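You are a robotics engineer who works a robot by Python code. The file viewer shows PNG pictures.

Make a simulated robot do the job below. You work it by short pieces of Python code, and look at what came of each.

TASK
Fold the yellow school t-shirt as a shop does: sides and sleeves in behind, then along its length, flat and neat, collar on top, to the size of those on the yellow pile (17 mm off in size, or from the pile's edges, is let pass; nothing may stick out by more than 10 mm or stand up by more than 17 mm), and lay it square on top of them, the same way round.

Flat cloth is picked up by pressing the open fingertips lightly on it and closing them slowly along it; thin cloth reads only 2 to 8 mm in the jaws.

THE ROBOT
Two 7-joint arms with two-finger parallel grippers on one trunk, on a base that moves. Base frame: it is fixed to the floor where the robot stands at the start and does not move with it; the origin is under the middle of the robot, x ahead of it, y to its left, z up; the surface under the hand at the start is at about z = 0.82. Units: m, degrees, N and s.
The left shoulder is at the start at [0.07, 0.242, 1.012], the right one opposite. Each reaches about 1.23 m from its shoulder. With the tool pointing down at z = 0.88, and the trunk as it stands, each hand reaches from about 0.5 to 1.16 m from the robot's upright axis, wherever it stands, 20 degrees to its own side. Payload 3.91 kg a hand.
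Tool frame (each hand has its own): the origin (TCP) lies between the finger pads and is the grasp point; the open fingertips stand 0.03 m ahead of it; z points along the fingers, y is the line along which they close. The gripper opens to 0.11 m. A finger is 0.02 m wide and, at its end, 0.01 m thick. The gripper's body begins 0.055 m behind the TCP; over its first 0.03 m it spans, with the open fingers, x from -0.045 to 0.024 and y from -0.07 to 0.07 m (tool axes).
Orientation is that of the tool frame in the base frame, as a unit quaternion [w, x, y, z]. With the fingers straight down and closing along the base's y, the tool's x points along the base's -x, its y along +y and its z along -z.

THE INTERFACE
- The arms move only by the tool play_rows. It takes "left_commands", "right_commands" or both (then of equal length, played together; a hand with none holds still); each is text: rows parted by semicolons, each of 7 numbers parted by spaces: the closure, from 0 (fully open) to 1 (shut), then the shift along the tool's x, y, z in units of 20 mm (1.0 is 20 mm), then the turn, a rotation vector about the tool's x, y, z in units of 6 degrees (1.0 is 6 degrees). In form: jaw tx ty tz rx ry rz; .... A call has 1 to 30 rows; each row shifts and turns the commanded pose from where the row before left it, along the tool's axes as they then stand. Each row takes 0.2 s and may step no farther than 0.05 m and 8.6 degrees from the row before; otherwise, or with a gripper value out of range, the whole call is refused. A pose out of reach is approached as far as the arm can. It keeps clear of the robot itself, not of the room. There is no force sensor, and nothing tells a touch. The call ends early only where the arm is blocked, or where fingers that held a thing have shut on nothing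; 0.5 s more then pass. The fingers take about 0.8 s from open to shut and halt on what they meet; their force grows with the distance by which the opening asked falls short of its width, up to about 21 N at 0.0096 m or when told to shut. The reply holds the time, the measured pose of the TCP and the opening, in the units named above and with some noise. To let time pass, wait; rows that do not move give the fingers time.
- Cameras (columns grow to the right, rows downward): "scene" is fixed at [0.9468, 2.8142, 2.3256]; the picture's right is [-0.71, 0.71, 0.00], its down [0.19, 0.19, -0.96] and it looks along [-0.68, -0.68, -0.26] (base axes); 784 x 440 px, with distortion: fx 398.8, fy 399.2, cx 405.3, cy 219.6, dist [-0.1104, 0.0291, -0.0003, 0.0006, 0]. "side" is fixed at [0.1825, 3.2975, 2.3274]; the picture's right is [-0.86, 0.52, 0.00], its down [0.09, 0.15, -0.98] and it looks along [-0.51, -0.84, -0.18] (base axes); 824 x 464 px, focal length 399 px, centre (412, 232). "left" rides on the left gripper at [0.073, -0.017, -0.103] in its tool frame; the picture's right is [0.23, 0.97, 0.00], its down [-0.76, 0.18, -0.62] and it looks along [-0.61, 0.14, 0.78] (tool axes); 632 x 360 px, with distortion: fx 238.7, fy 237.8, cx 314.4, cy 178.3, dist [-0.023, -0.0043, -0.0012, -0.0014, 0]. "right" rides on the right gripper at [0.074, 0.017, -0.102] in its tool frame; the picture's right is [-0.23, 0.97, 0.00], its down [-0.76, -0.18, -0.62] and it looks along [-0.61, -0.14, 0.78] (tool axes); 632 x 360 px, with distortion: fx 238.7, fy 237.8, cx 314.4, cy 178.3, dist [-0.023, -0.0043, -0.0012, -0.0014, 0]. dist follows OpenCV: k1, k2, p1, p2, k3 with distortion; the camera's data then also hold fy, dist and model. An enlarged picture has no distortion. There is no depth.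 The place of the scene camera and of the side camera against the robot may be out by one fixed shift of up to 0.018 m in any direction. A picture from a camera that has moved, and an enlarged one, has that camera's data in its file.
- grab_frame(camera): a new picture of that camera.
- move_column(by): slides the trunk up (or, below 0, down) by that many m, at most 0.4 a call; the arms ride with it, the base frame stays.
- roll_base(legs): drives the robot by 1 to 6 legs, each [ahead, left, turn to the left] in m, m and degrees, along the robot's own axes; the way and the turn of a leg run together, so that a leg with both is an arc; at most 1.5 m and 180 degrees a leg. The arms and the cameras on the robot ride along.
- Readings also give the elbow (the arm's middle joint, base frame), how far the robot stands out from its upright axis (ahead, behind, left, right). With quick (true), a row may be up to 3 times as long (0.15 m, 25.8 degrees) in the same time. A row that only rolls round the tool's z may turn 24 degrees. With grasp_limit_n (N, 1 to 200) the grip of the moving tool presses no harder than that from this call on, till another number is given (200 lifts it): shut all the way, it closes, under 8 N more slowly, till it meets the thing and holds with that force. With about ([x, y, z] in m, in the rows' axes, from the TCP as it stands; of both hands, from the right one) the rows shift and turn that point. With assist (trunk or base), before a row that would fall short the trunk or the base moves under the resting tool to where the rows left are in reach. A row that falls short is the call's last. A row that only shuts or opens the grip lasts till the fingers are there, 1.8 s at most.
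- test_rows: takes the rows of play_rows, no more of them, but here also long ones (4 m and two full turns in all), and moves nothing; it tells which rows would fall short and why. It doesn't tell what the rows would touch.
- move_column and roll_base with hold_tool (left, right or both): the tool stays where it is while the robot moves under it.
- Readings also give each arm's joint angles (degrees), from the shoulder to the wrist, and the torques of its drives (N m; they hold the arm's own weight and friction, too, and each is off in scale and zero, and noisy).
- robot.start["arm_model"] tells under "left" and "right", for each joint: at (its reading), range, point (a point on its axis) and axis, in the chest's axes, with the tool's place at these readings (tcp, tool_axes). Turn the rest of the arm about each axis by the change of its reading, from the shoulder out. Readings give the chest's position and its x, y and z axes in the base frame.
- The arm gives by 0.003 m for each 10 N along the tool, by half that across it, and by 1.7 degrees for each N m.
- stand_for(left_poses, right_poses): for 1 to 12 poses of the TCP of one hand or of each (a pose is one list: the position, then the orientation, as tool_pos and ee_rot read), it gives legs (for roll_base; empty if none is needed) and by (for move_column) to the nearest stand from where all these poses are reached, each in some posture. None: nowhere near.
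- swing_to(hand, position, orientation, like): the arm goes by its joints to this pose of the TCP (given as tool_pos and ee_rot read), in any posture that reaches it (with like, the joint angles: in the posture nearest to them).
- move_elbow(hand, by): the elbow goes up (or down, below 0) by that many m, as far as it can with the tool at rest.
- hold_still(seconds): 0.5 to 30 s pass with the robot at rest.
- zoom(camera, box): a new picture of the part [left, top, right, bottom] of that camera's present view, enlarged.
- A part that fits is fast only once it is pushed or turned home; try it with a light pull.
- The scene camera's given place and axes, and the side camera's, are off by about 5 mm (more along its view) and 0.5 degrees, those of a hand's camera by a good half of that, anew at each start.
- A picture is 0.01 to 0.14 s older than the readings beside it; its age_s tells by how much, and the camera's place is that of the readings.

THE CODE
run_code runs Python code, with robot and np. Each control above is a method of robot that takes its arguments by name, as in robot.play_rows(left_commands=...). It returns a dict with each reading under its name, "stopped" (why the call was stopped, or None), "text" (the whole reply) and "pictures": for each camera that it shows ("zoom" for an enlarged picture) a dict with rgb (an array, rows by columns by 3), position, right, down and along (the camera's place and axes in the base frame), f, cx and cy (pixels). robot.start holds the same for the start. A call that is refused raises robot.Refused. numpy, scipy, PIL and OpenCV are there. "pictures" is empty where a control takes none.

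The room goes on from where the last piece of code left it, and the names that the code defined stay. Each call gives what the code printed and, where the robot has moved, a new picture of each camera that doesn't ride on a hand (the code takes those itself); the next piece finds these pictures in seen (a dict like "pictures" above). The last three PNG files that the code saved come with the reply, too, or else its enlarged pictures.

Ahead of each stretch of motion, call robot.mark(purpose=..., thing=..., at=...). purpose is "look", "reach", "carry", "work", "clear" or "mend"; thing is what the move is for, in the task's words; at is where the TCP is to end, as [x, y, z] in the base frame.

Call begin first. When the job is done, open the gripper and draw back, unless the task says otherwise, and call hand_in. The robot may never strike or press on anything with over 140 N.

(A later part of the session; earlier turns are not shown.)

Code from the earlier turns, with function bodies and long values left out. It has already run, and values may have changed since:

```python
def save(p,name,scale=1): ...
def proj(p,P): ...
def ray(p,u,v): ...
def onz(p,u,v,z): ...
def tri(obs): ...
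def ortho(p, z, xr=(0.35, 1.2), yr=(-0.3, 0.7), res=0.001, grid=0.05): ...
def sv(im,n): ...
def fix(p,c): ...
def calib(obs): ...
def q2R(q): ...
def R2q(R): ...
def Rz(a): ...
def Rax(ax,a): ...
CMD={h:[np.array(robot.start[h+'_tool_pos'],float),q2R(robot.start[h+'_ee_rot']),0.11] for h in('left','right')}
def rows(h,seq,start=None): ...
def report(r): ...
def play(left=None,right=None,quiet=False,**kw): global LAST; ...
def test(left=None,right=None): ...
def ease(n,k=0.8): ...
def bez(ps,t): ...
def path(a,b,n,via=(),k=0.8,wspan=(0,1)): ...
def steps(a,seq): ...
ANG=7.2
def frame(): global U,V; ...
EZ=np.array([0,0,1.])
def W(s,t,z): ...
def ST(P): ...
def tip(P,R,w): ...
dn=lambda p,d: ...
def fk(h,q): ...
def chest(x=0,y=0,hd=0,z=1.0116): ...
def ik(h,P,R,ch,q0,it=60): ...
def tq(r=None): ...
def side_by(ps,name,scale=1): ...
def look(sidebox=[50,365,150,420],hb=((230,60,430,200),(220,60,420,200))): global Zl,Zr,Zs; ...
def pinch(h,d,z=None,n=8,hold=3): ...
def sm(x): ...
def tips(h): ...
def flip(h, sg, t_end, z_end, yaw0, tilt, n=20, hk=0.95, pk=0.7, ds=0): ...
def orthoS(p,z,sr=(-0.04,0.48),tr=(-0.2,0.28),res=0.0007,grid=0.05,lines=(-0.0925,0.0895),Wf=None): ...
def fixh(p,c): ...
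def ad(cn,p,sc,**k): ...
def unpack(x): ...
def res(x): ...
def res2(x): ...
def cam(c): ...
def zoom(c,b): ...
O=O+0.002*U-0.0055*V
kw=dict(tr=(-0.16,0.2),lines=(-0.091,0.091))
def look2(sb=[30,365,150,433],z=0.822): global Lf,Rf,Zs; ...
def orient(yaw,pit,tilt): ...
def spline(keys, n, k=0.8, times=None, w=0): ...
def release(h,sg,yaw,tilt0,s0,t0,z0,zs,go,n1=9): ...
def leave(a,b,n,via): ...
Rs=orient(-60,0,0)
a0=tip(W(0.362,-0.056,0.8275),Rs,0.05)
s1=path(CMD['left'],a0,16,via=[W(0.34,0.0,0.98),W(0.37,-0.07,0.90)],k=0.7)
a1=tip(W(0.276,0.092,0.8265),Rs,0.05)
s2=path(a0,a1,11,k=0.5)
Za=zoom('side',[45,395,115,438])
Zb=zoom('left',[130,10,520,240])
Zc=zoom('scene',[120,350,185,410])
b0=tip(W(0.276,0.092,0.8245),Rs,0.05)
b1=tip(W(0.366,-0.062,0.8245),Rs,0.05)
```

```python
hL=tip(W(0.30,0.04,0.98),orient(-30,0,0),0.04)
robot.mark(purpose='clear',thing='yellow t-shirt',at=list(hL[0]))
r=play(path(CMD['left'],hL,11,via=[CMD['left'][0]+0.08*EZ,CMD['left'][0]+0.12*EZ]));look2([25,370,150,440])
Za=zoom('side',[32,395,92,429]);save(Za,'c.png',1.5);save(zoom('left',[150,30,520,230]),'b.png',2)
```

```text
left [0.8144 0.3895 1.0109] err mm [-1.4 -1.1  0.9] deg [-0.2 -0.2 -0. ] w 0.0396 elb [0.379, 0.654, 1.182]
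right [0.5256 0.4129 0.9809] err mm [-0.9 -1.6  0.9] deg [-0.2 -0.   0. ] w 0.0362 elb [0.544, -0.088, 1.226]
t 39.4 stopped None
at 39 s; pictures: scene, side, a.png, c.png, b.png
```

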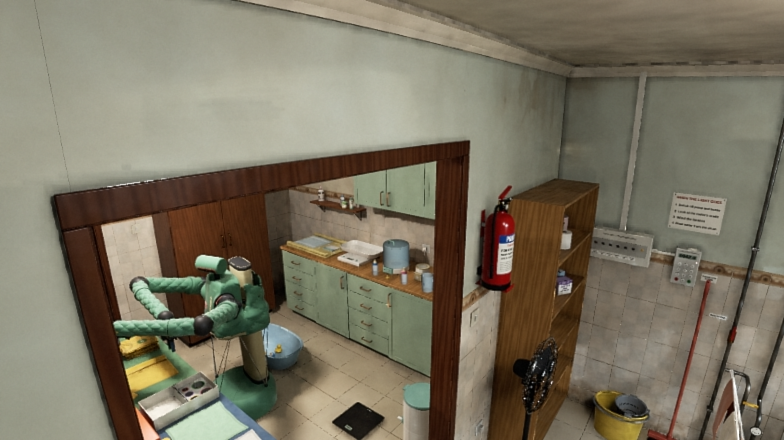

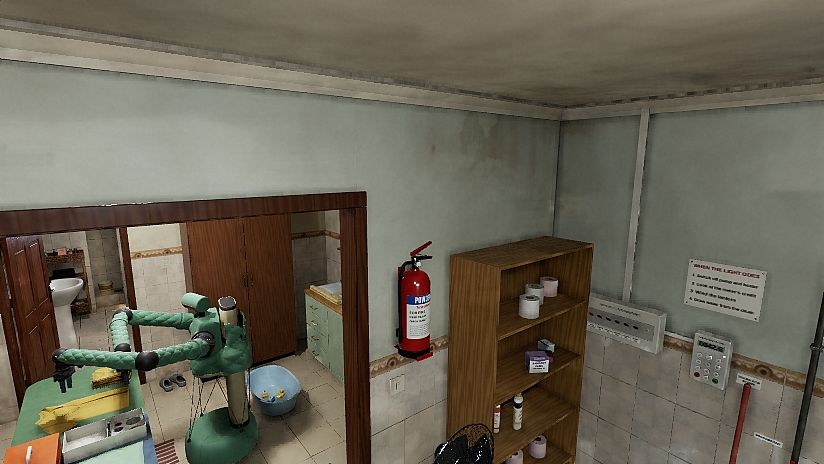

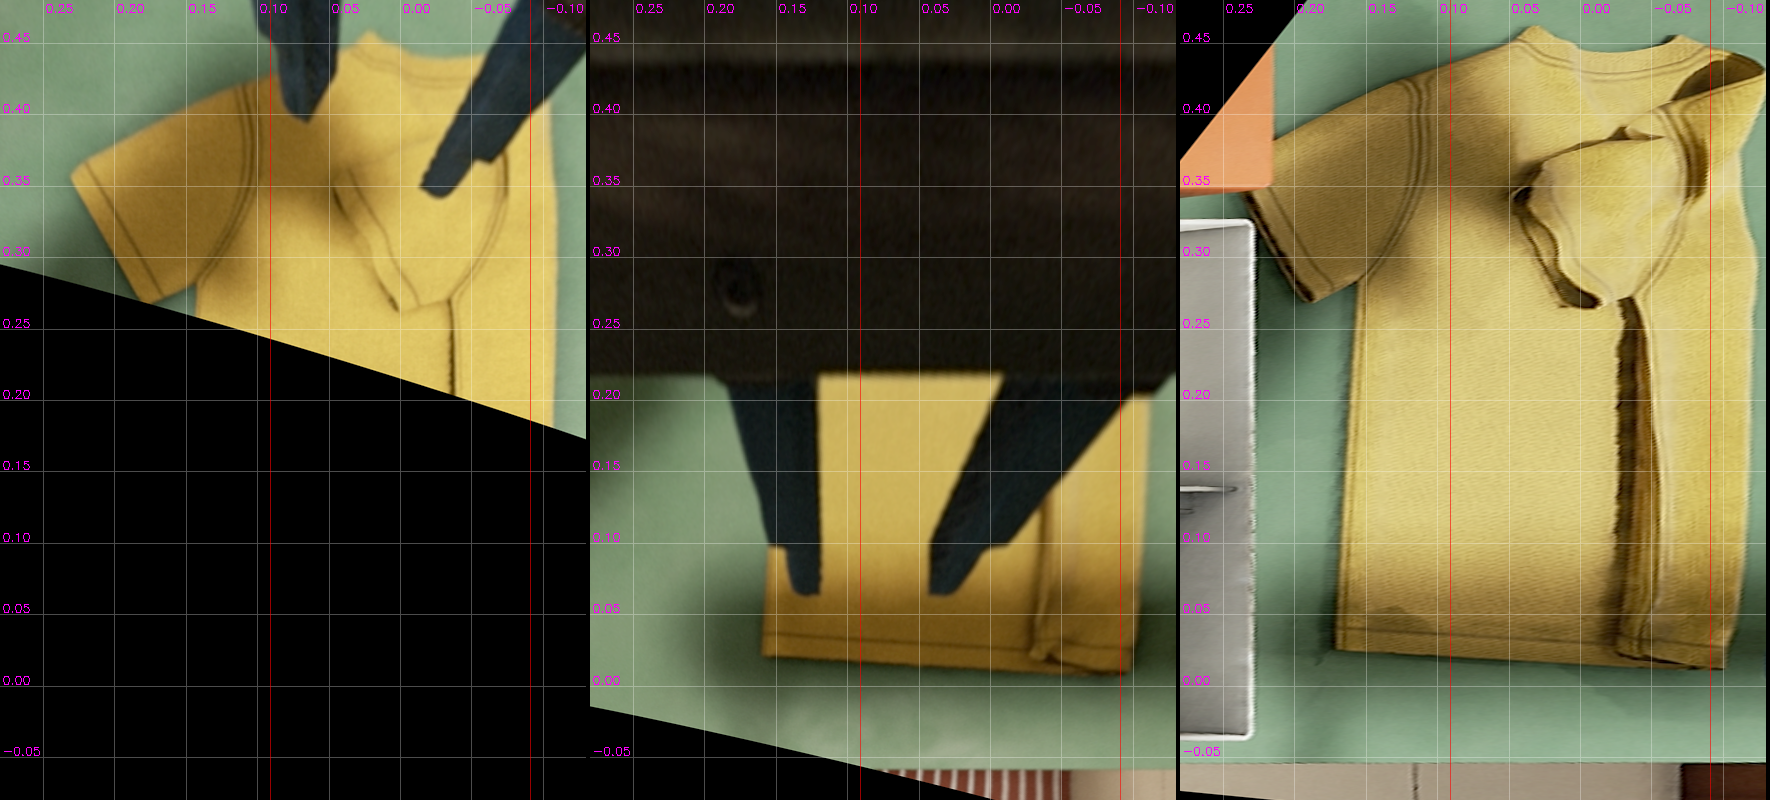

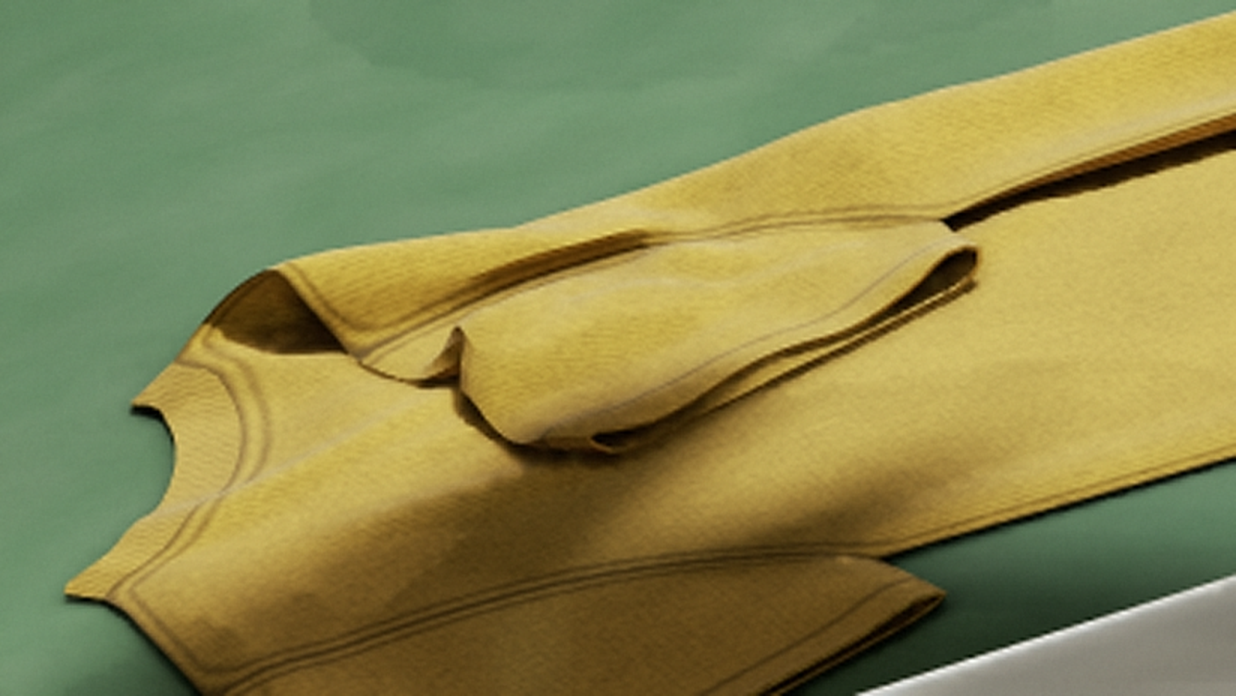

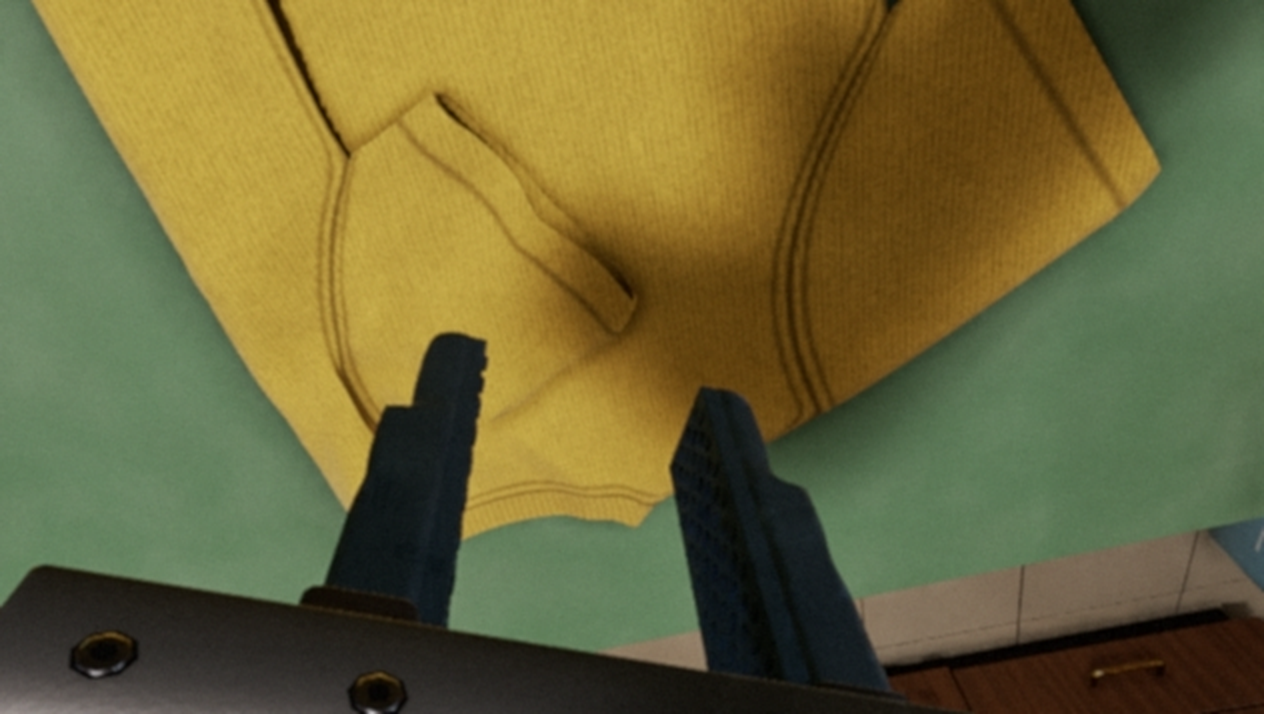

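```python
Zb=zoom('left',[150,0,560,232]);Zc=zoom('right',[130,50,400,230]);Zd=zoom('side',[25,370,150,440])
save(Zb,'a.png',2);save(Zc,'b.png',2);save(Zd,'c.png',2)
```

```text
at 39 s; pictures: a.png, b.png, c.png
```

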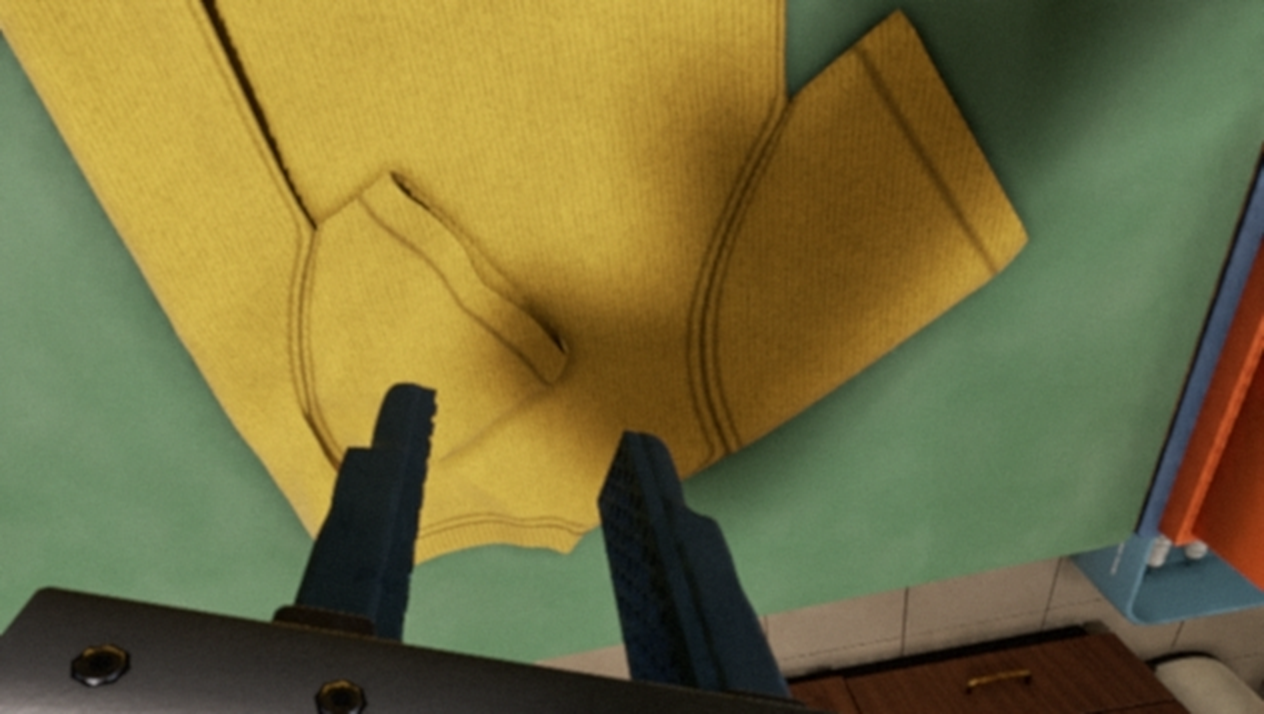

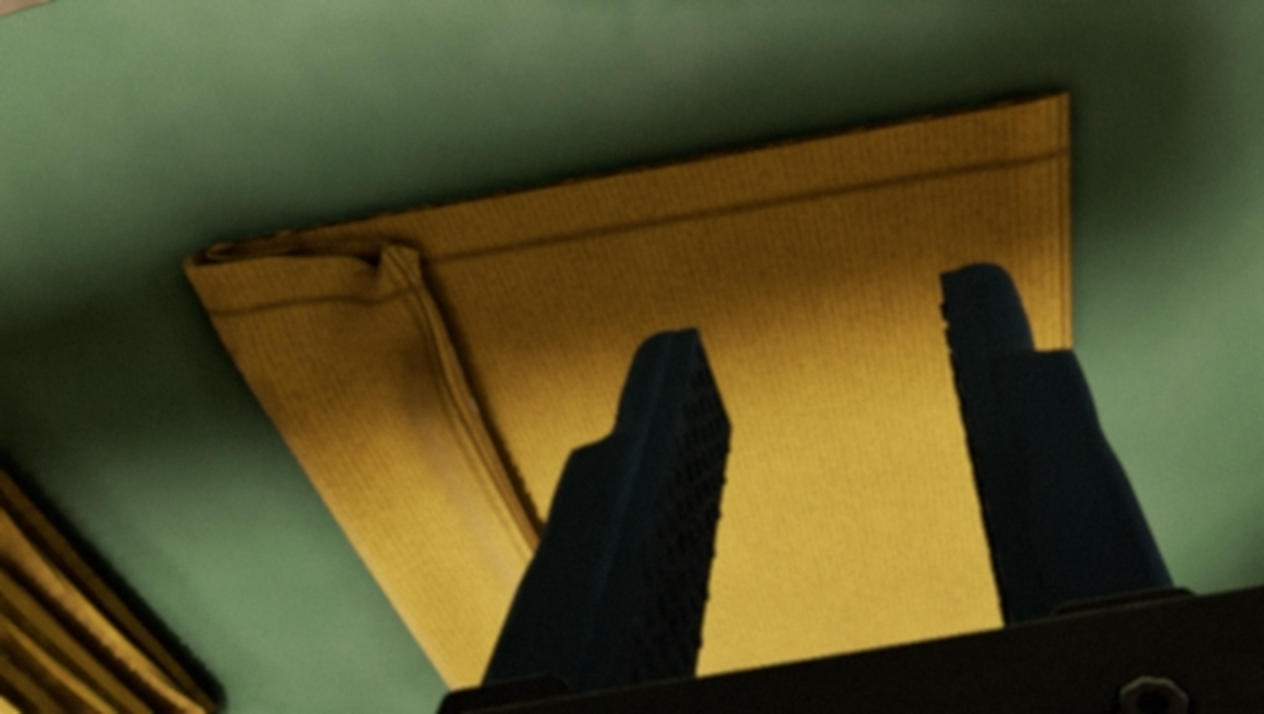

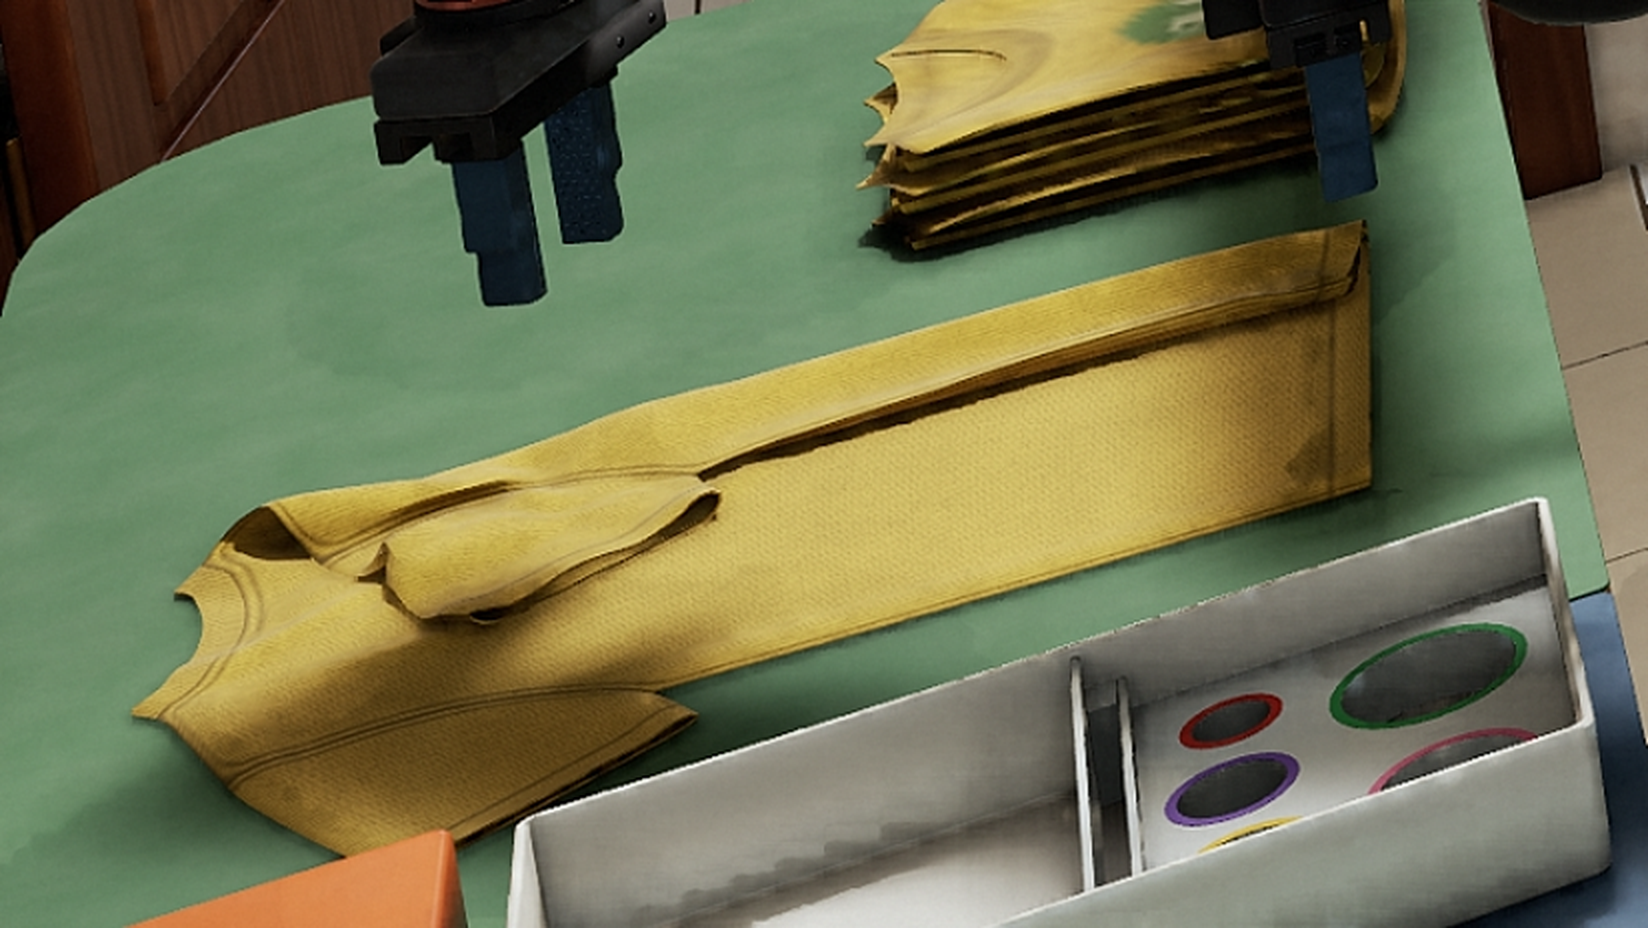

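```python
O0,ANG0=O.copy(),ANG;U0,V0=U.copy(),V.copy()
def g(p,u,v,z=0.818,sc=2): return onz(p,(u+.5)/sc-.5,(v+.5)/sc-.5,z)
hemL=g(Zc,1068,93);Lpit=g(Zb,789,99)
print(ST(hemL),ST(g(Zd,1371,485)),ST(Lpit),ST(g(Zd,660,692)))
ANG=float(np.degrees(np.arctan2(*(Lpit-hemL)[[1,0]])))+0.3;frame();O=hemL*[1,1,0]-0.166*V;print(ANG,O)
for n,P in dict(Lpit=Lpit,low=g(Zb,900,9),up=g(Zb,1028,238),Lsh=g(Zb,733,452),colL=g(Zb,570,553),colR=g(Zd,175,596),fold0=g(Zc,184,264,.822),fold1=g(Zc,450,688,.822),fold2=g(Zb,2,28,.822),fold3=g(Zb,180,337,.822),fold4=g(Zb,315,538,.828),rtip=g(Zb,567,350,.824)).items():print(n,ST(P).round(4))
```

```text
[0.02324849 0.16086561] [0.0254575  0.16387684] [0.2825744  0.14521992] [0.28233933 0.15102274]
4.047407624233024 [0.53779351 0.31021899 0.        ]
Lpit [0.2598 0.1646]
low [0.2426 0.1999]
up [0.3303 0.257 ]
Lsh [0.4023 0.1406]
colL [0.4458 0.0528]
colR [ 0.4456 -0.043 ]
fold0 [ 0.0007 -0.0913]
fold1 [ 0.1912 -0.0951]
fold2 [ 0.1758 -0.0914]
fold3 [ 0.2856 -0.0885]
fold4 [ 0.3969 -0.0727]
rtip [0.3299 0.0717]
at 39 s; pictures: none, as the robot has not moved
```

```python
gL=tip(W(0.3006,0.2162,0.826),orient(33,0,0),0.030);gR=tip(W(0.018,0.149,0.826),orient(0,0,0),0.030)
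sL=path(CMD['left'],gL,14,via=[gL[0]+0.13*EZ,gL[0]+0.06*EZ],k=0.9);sR=path(CMD['right'],gR,14,via=[gR[0]+0.07*EZ],k=0.9)
print(steps(CMD['left'],sL),steps(CMD['right'],sR))
t=test(sL,sR)['text'];print(t)
if t.startswith('every'):
    robot.mark(purpose='reach',thing='yellow t-shirt, left sleeve and hem corner',at=list(gL[0]))
    r=play(sL,sR);tq();look([30,375,150,443]);print(r['right_joint angles'])
```

```text
(np.float64(0.0276), np.float64(6.42)) (np.float64(0.0144), np.float64(0.34))
every row is in reach
left [0.8214 0.5465 0.857 ] err mm [-1.  -0.6  1. ] deg [-0.1  0.3 -0.1] w 0.0306 elb [0.339, 0.701, 1.117]
right [0.544  0.459  0.8567] err mm [-1.2 -1.1  0.7] deg [-0.2 -0.1  0.2] w 0.0301 elb [0.549, -0.035, 1.158]
t 42.6 stopped None
[38.23, -10.26, 13.92, -3.46, 0.67, -0.1, -0.04] [39.21, 11.01, 17.03, -3.79, -0.16, -0.24, 0.08]
[107.7, -18.7, -101.0, 81.4, -71.2, 76.6, -87.9]
at 43 s; pictures: scene, side, a.png, b.png
```

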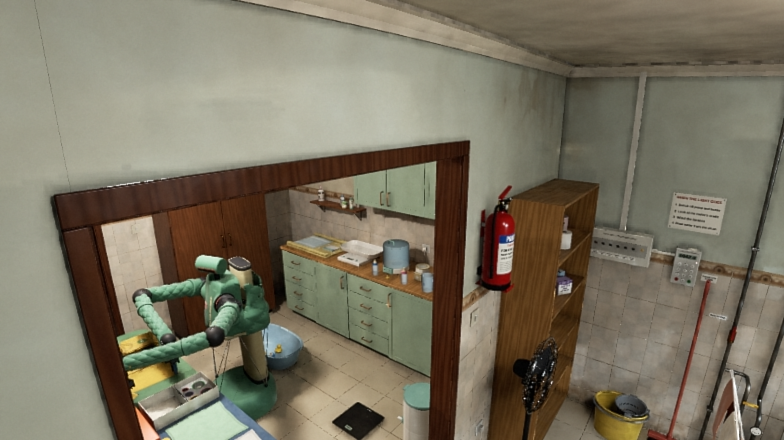

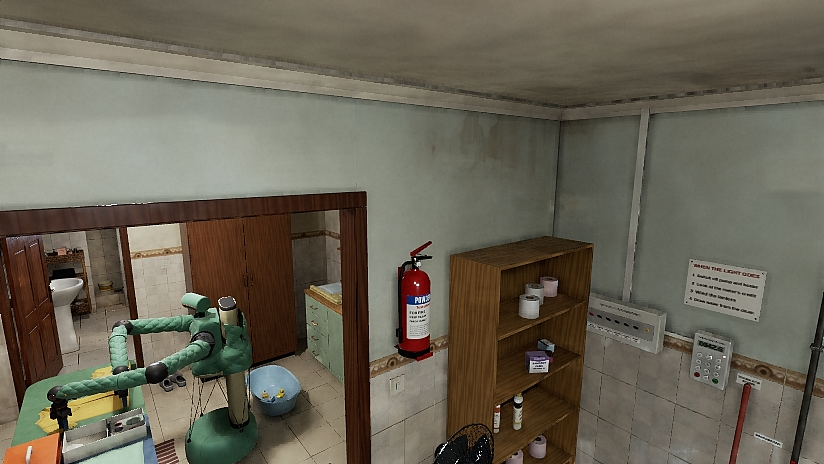

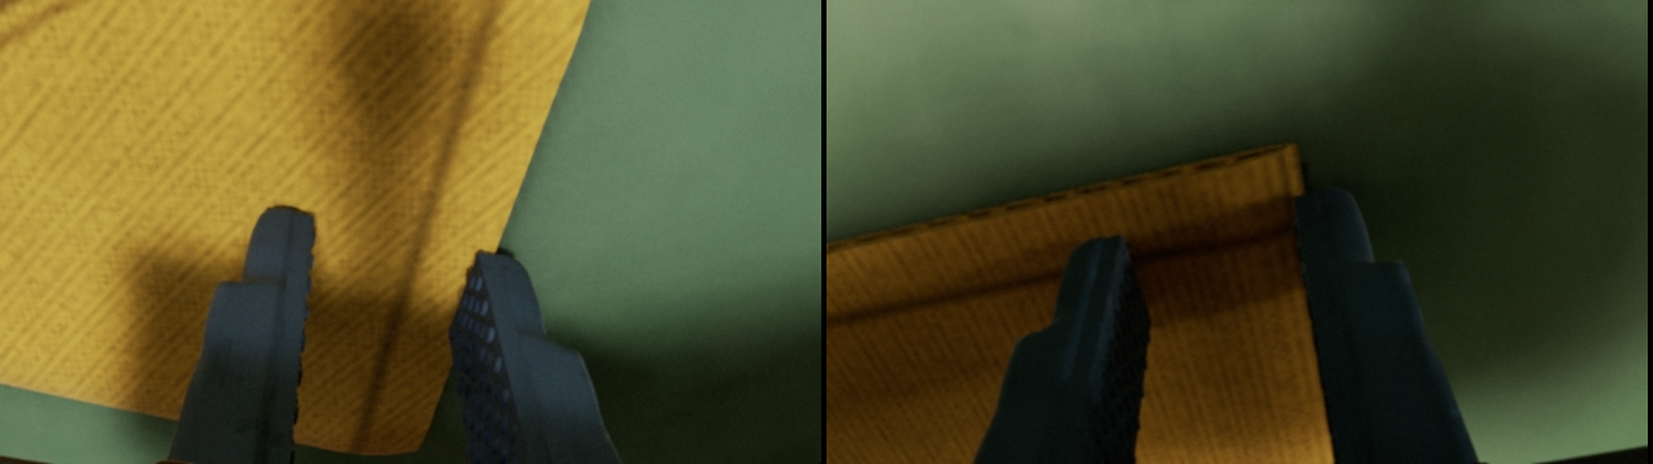

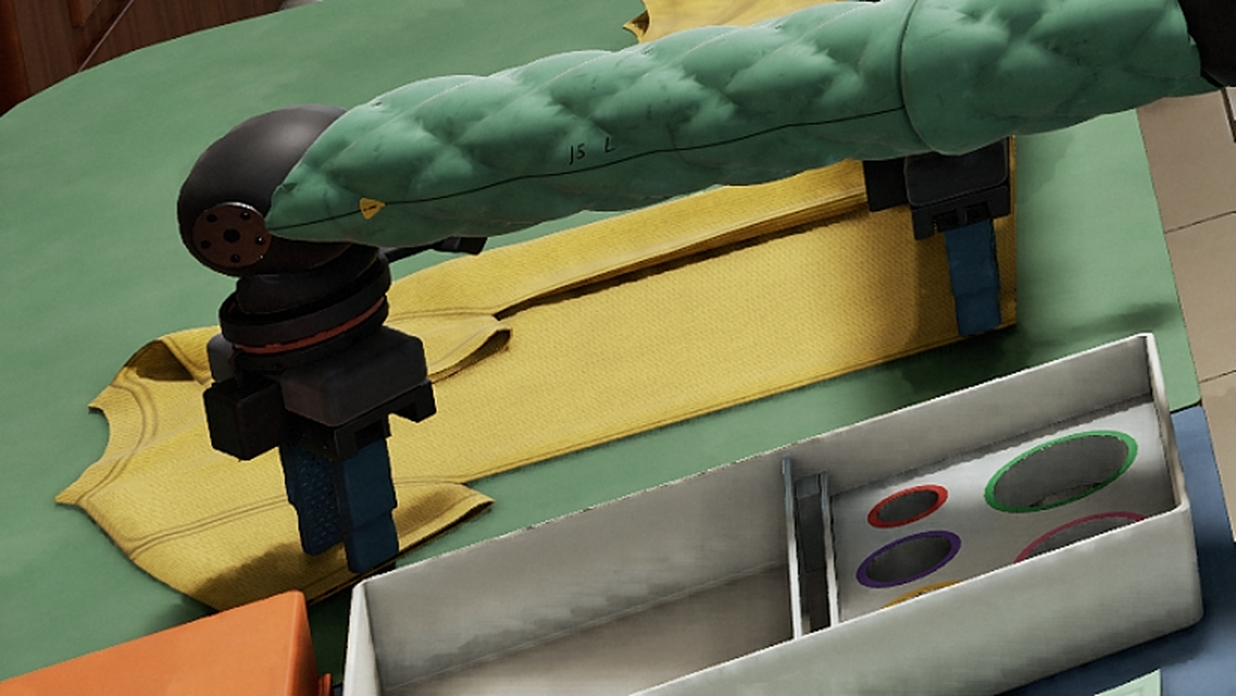

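```python
pL=tip(W(0.3006,0.2162,0.8185),orient(33,0,0),0.030);pR=tip(W(0.018,0.1475,0.8185),orient(0,0,0),0.030)
def pinch2(a,d,n=7,hold=3):
    P,R,w=a;return [(P+np.asarray(d)*w*i/n/2,R,w*(1-i/n)) for i in range(1,n+1)]+[(P+np.asarray(d)*w/2,R,0)]*hold
nL=Rz(ANG+33).apply([0,-1,0])
sL=path(CMD['left'],pL,2)+[pL]+pinch2(pL,nL);sR=path(CMD['right'],pR,2)+[pR]+pinch2(pR,-V)
robot.mark(purpose='work',thing='yellow t-shirt, pinch left sleeve and hem corner',at=list(sL[-1][0]))
r=play(sL,sR);tq();look([30,375,150,443]);print(ST(tips('left')),ST(tips('right')))
```

```text
left [0.8295 0.5347 0.8528] err mm [-1.9 -0.4  4.3] deg [ 0.3  0.1 -0.2] w 0.005 elb [0.351, 0.693, 1.121]
right [0.5449 0.4432 0.8523] err mm [-1.5 -0.5  3.8] deg [ 0.1 -0.1  0.2] w 0.0034 elb [0.555, -0.05, 1.157]
t 45.2 stopped None
[32.39, -10.91, 10.56, -1.34, 0.88, 0.28, -0.02] [36.77, 10.62, 11.58, -2.05, -0.14, 0.35, -0.09]
[0.30876959 0.20361994] [0.018  0.1325]
at 45 s; pictures: scene, side, a.png, b.png
```

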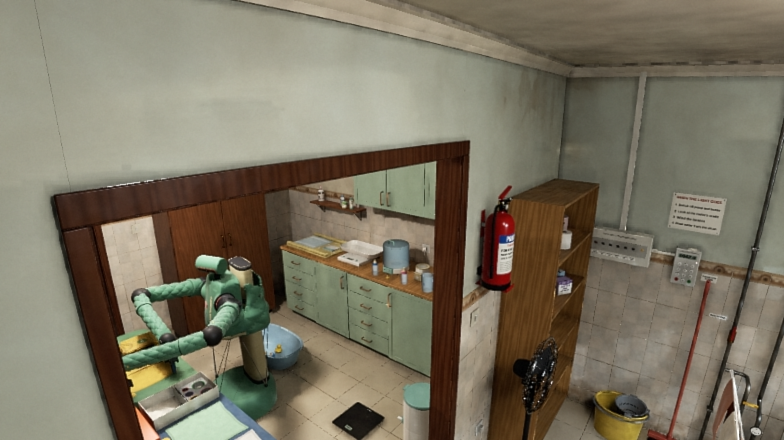

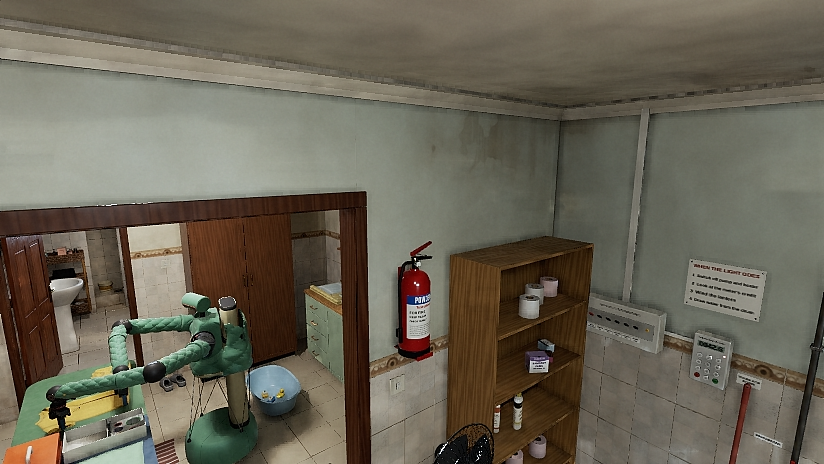

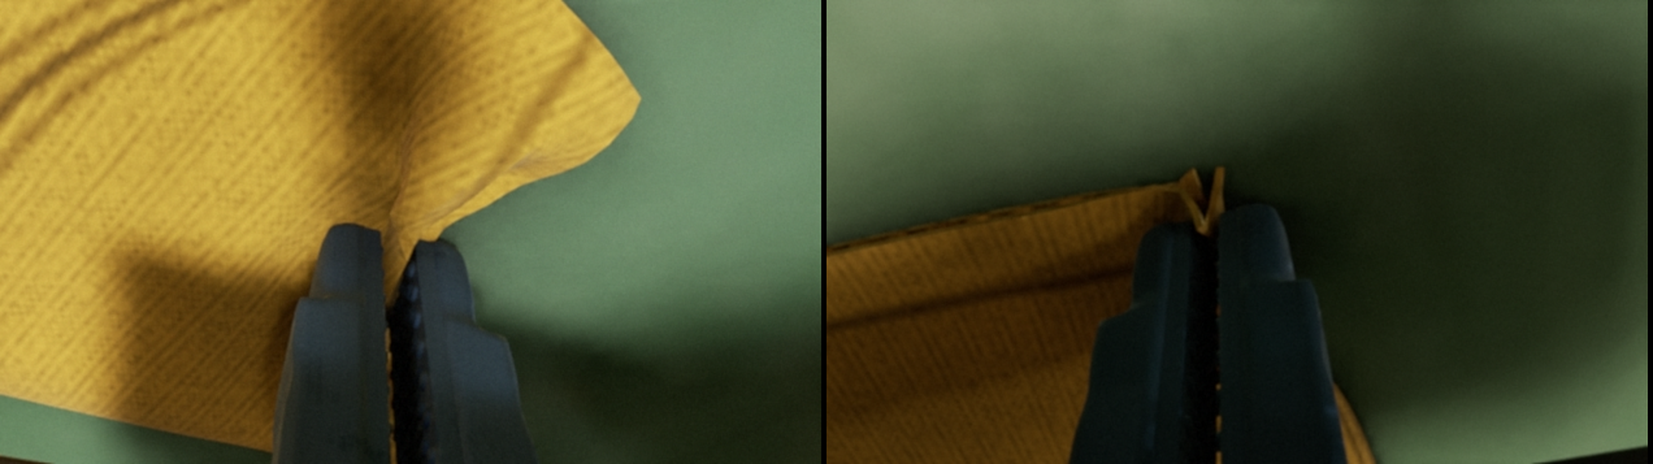

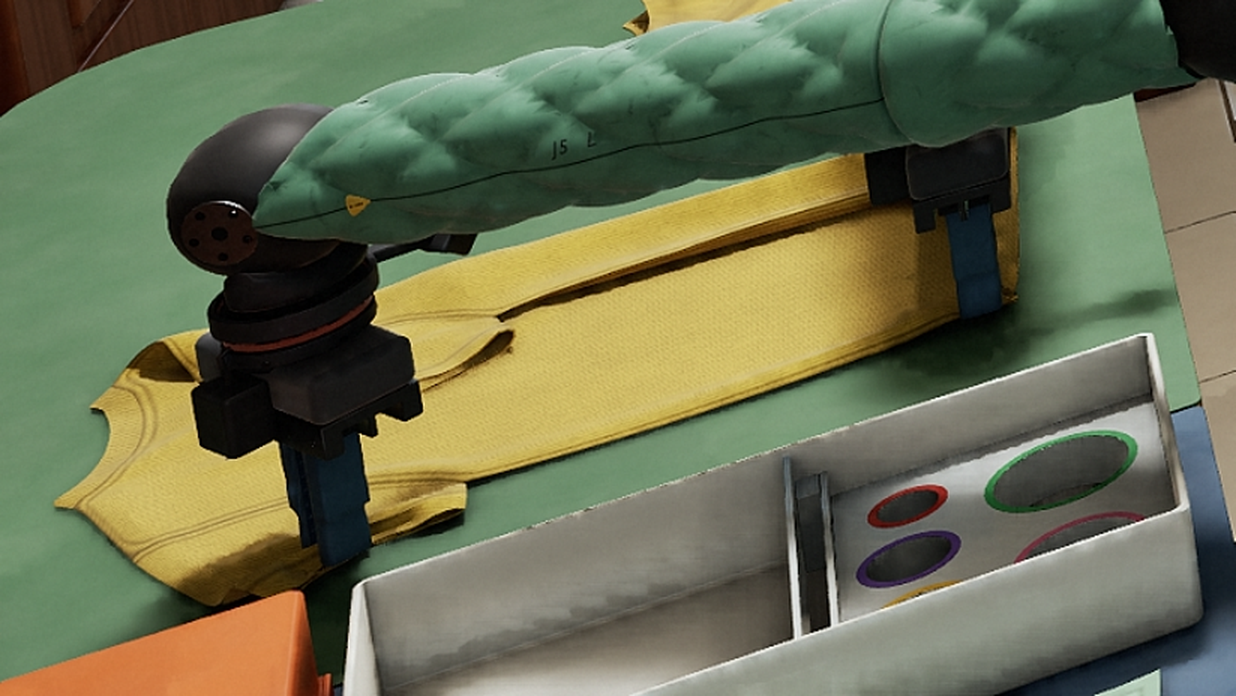

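```python
fL=spline([(0.3088,0.2036,0.8185,33,0,0),(0.3088,0.187,0.862,27,9,0),(0.3088,0.148,0.889,14,15,6),(0.3088,0.094,0.889,-3,14,20),(0.3088,0.036,0.872,-21,8,35),(0.3088,-0.014,0.843,-33,0,43)],22)
fR=spline([(0.018,0.1325,0.8185,0,0,0),(0.018,0.126,0.838,0,0,0),(0.018,0.110,0.850,0,0,7),(0.018,0.089,0.851,0,0,20),(0.018,0.067,0.845,0,0,35),(0.018,0.050,0.836,0,0,43)],22)
print(steps(CMD['left'],fL),steps(CMD['right'],fR))
t=test(fL,fR)['text'];print(t)
if t.startswith('every'):
    robot.mark(purpose='work',thing='yellow t-shirt, fold left side and sleeve in',at=list(fL[-1][0]))
    r=play(fL,fR);kw=dict(sr=(-0.04,0.48),tr=(-0.15,0.2),lines=(-0.091,0.091));look2([25,370,150,440])
```

```text
(np.float64(0.0211), np.float64(7.09)) (np.float64(0.0099), np.float64(5.0))
every row is in reach
left [0.835  0.2997 0.865 ] err mm [-1.9 -0.4  0.1] deg [-0.1  0.2  0.1] w 0.0045 elb [0.475, 0.552, 1.197]
right [0.5529 0.3399 0.8586] err mm [-0.8 -1.1  0.7] deg [-0. -0.  0.] w 0.0027 elb [0.606, -0.283, 1.079]
t 50.1 stopped None
at 50 s; pictures: scene, side, a.png, b.png, c.png
```

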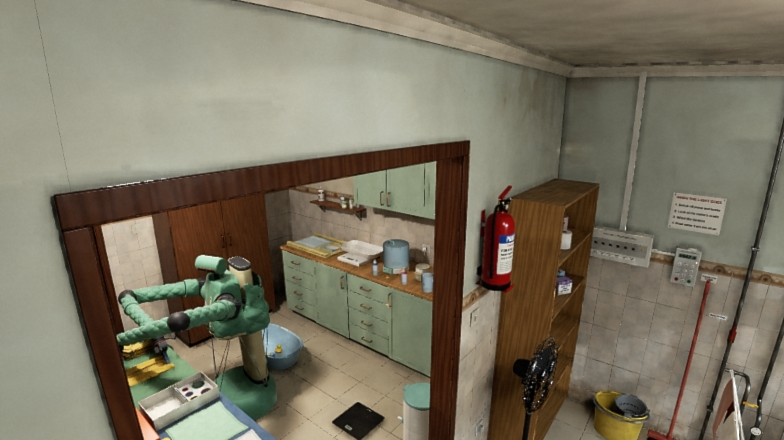

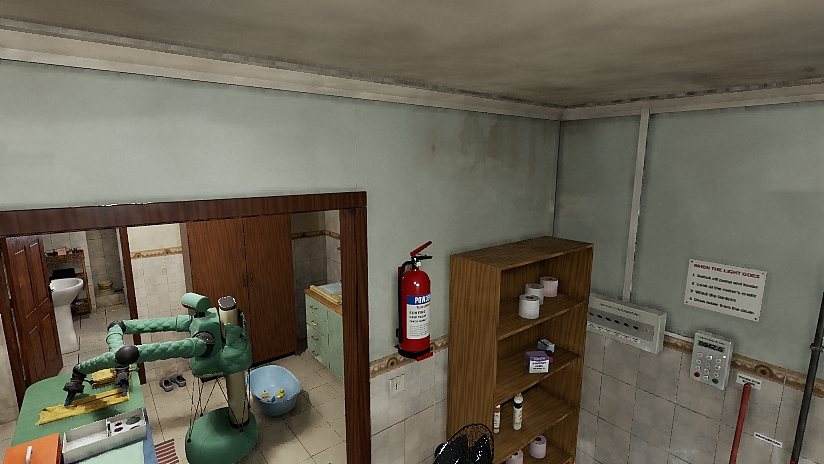

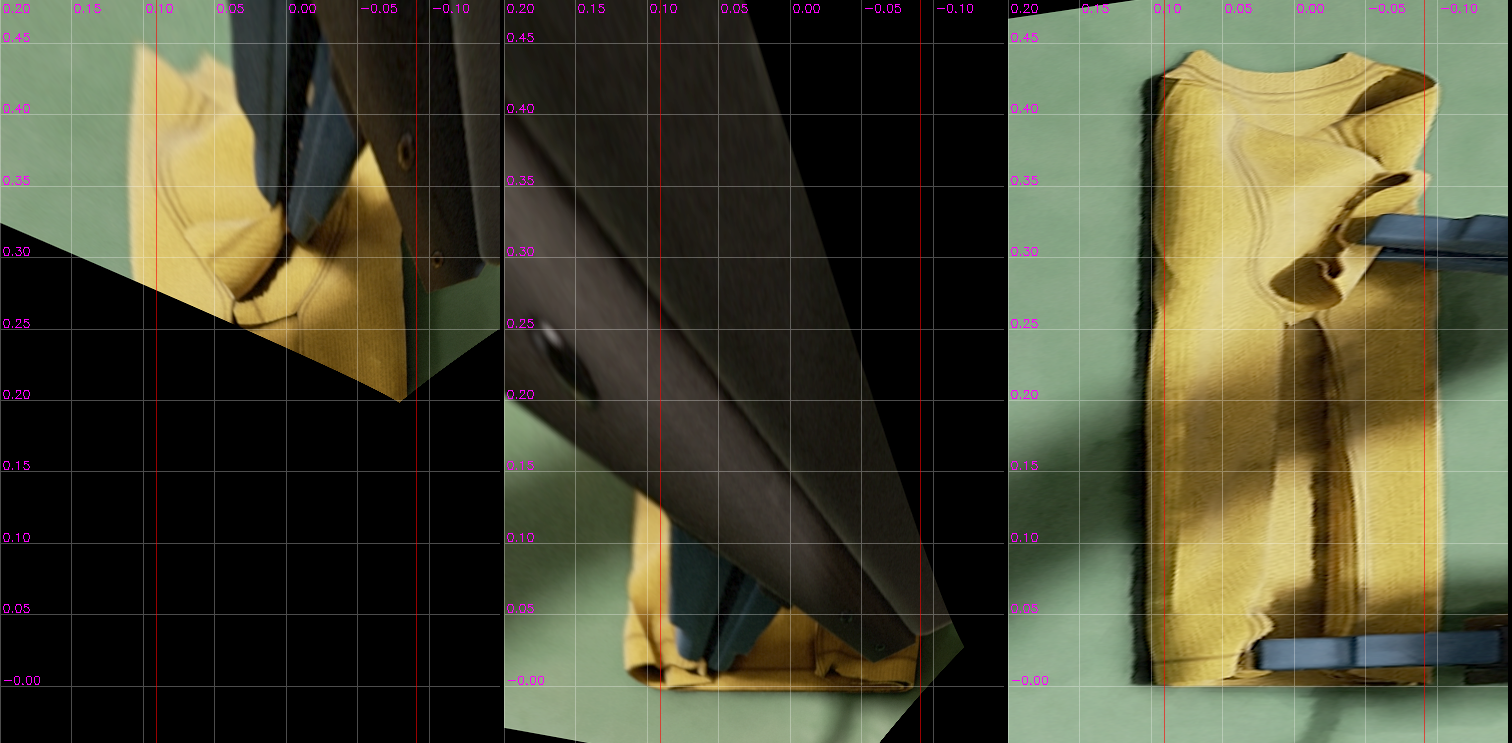

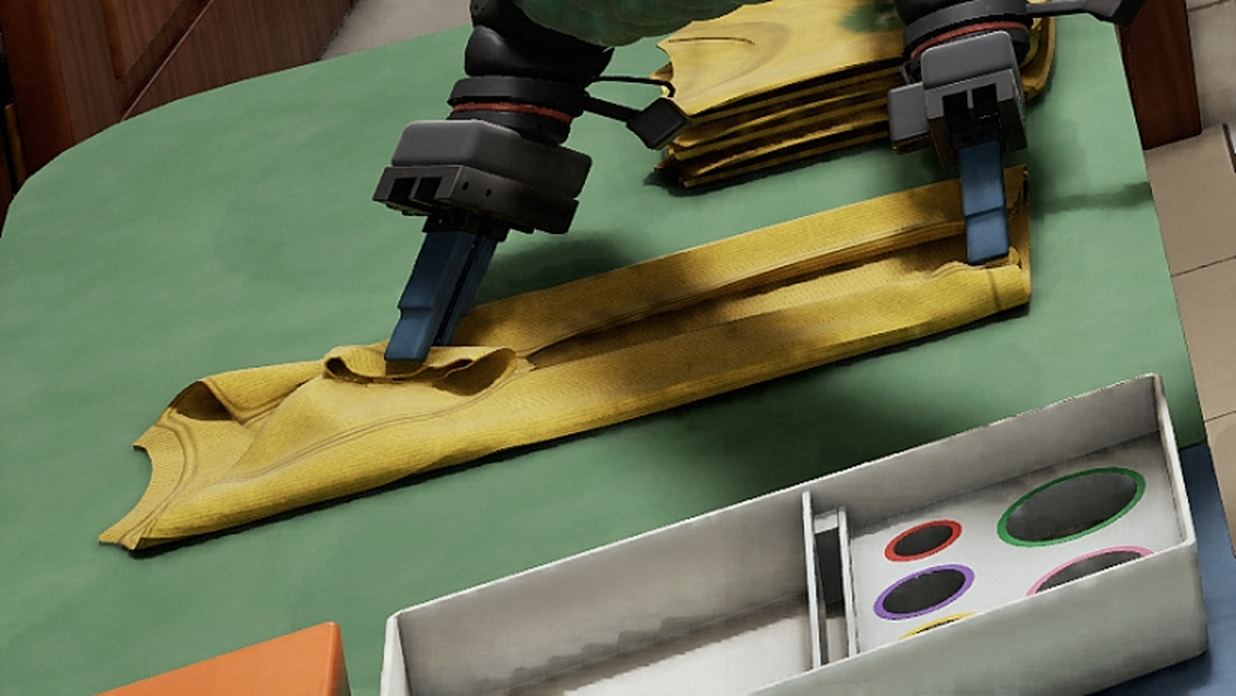

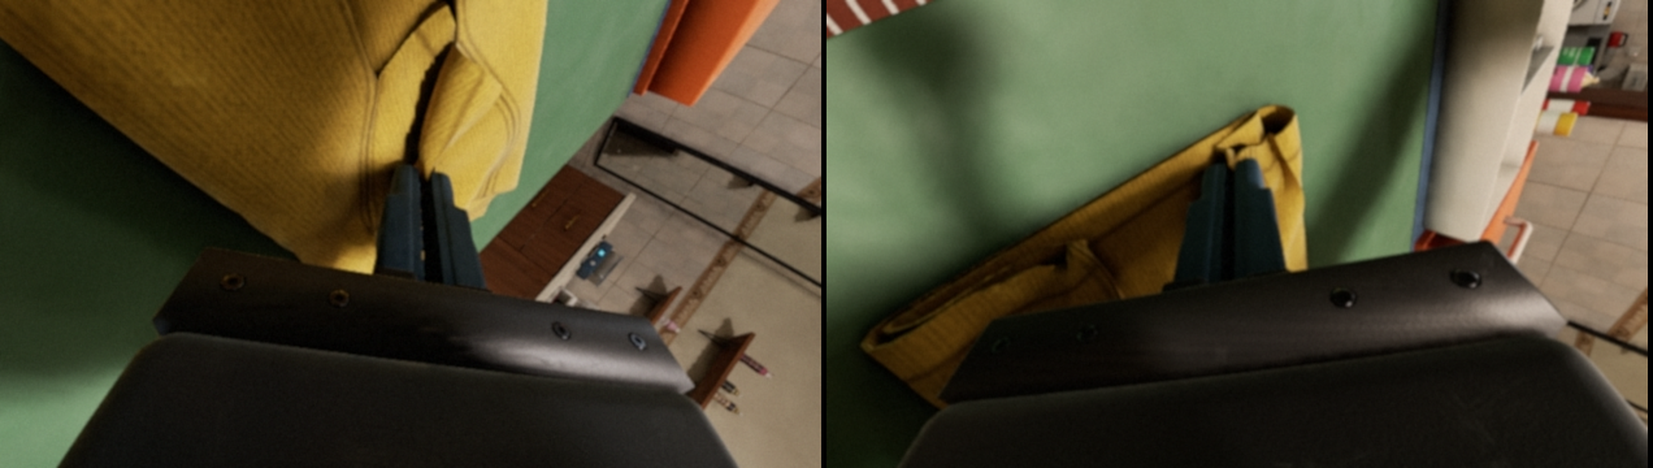

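```python
eL=tip(W(0.3078,-0.027,0.842),orient(-33,0,43),0);eR=tip(W(0.018,0.035,0.835),orient(0,0,43),0)
robot.mark(purpose='work',thing='yellow t-shirt, set the left fold line',at=list(eL[0]))
r=play(path(CMD['left'],eL,4),path(CMD['right'],eR,4));look2([25,370,150,440])
```

```text
left [0.8357 0.2865 0.8648] err mm [-1.1 -0.6  0.9] deg [-0.1  0.2  0.1] w 0.0045 elb [0.481, 0.544, 1.196]
right [0.554  0.3244 0.8578] err mm [-0.7 -1.6  0.9] deg [-0. -0.  0.] w 0.0025 elb [0.605, -0.299, 1.077]
t 51.5 stopped None
at 52 s; pictures: scene, side, a.png, b.png, c.png
```

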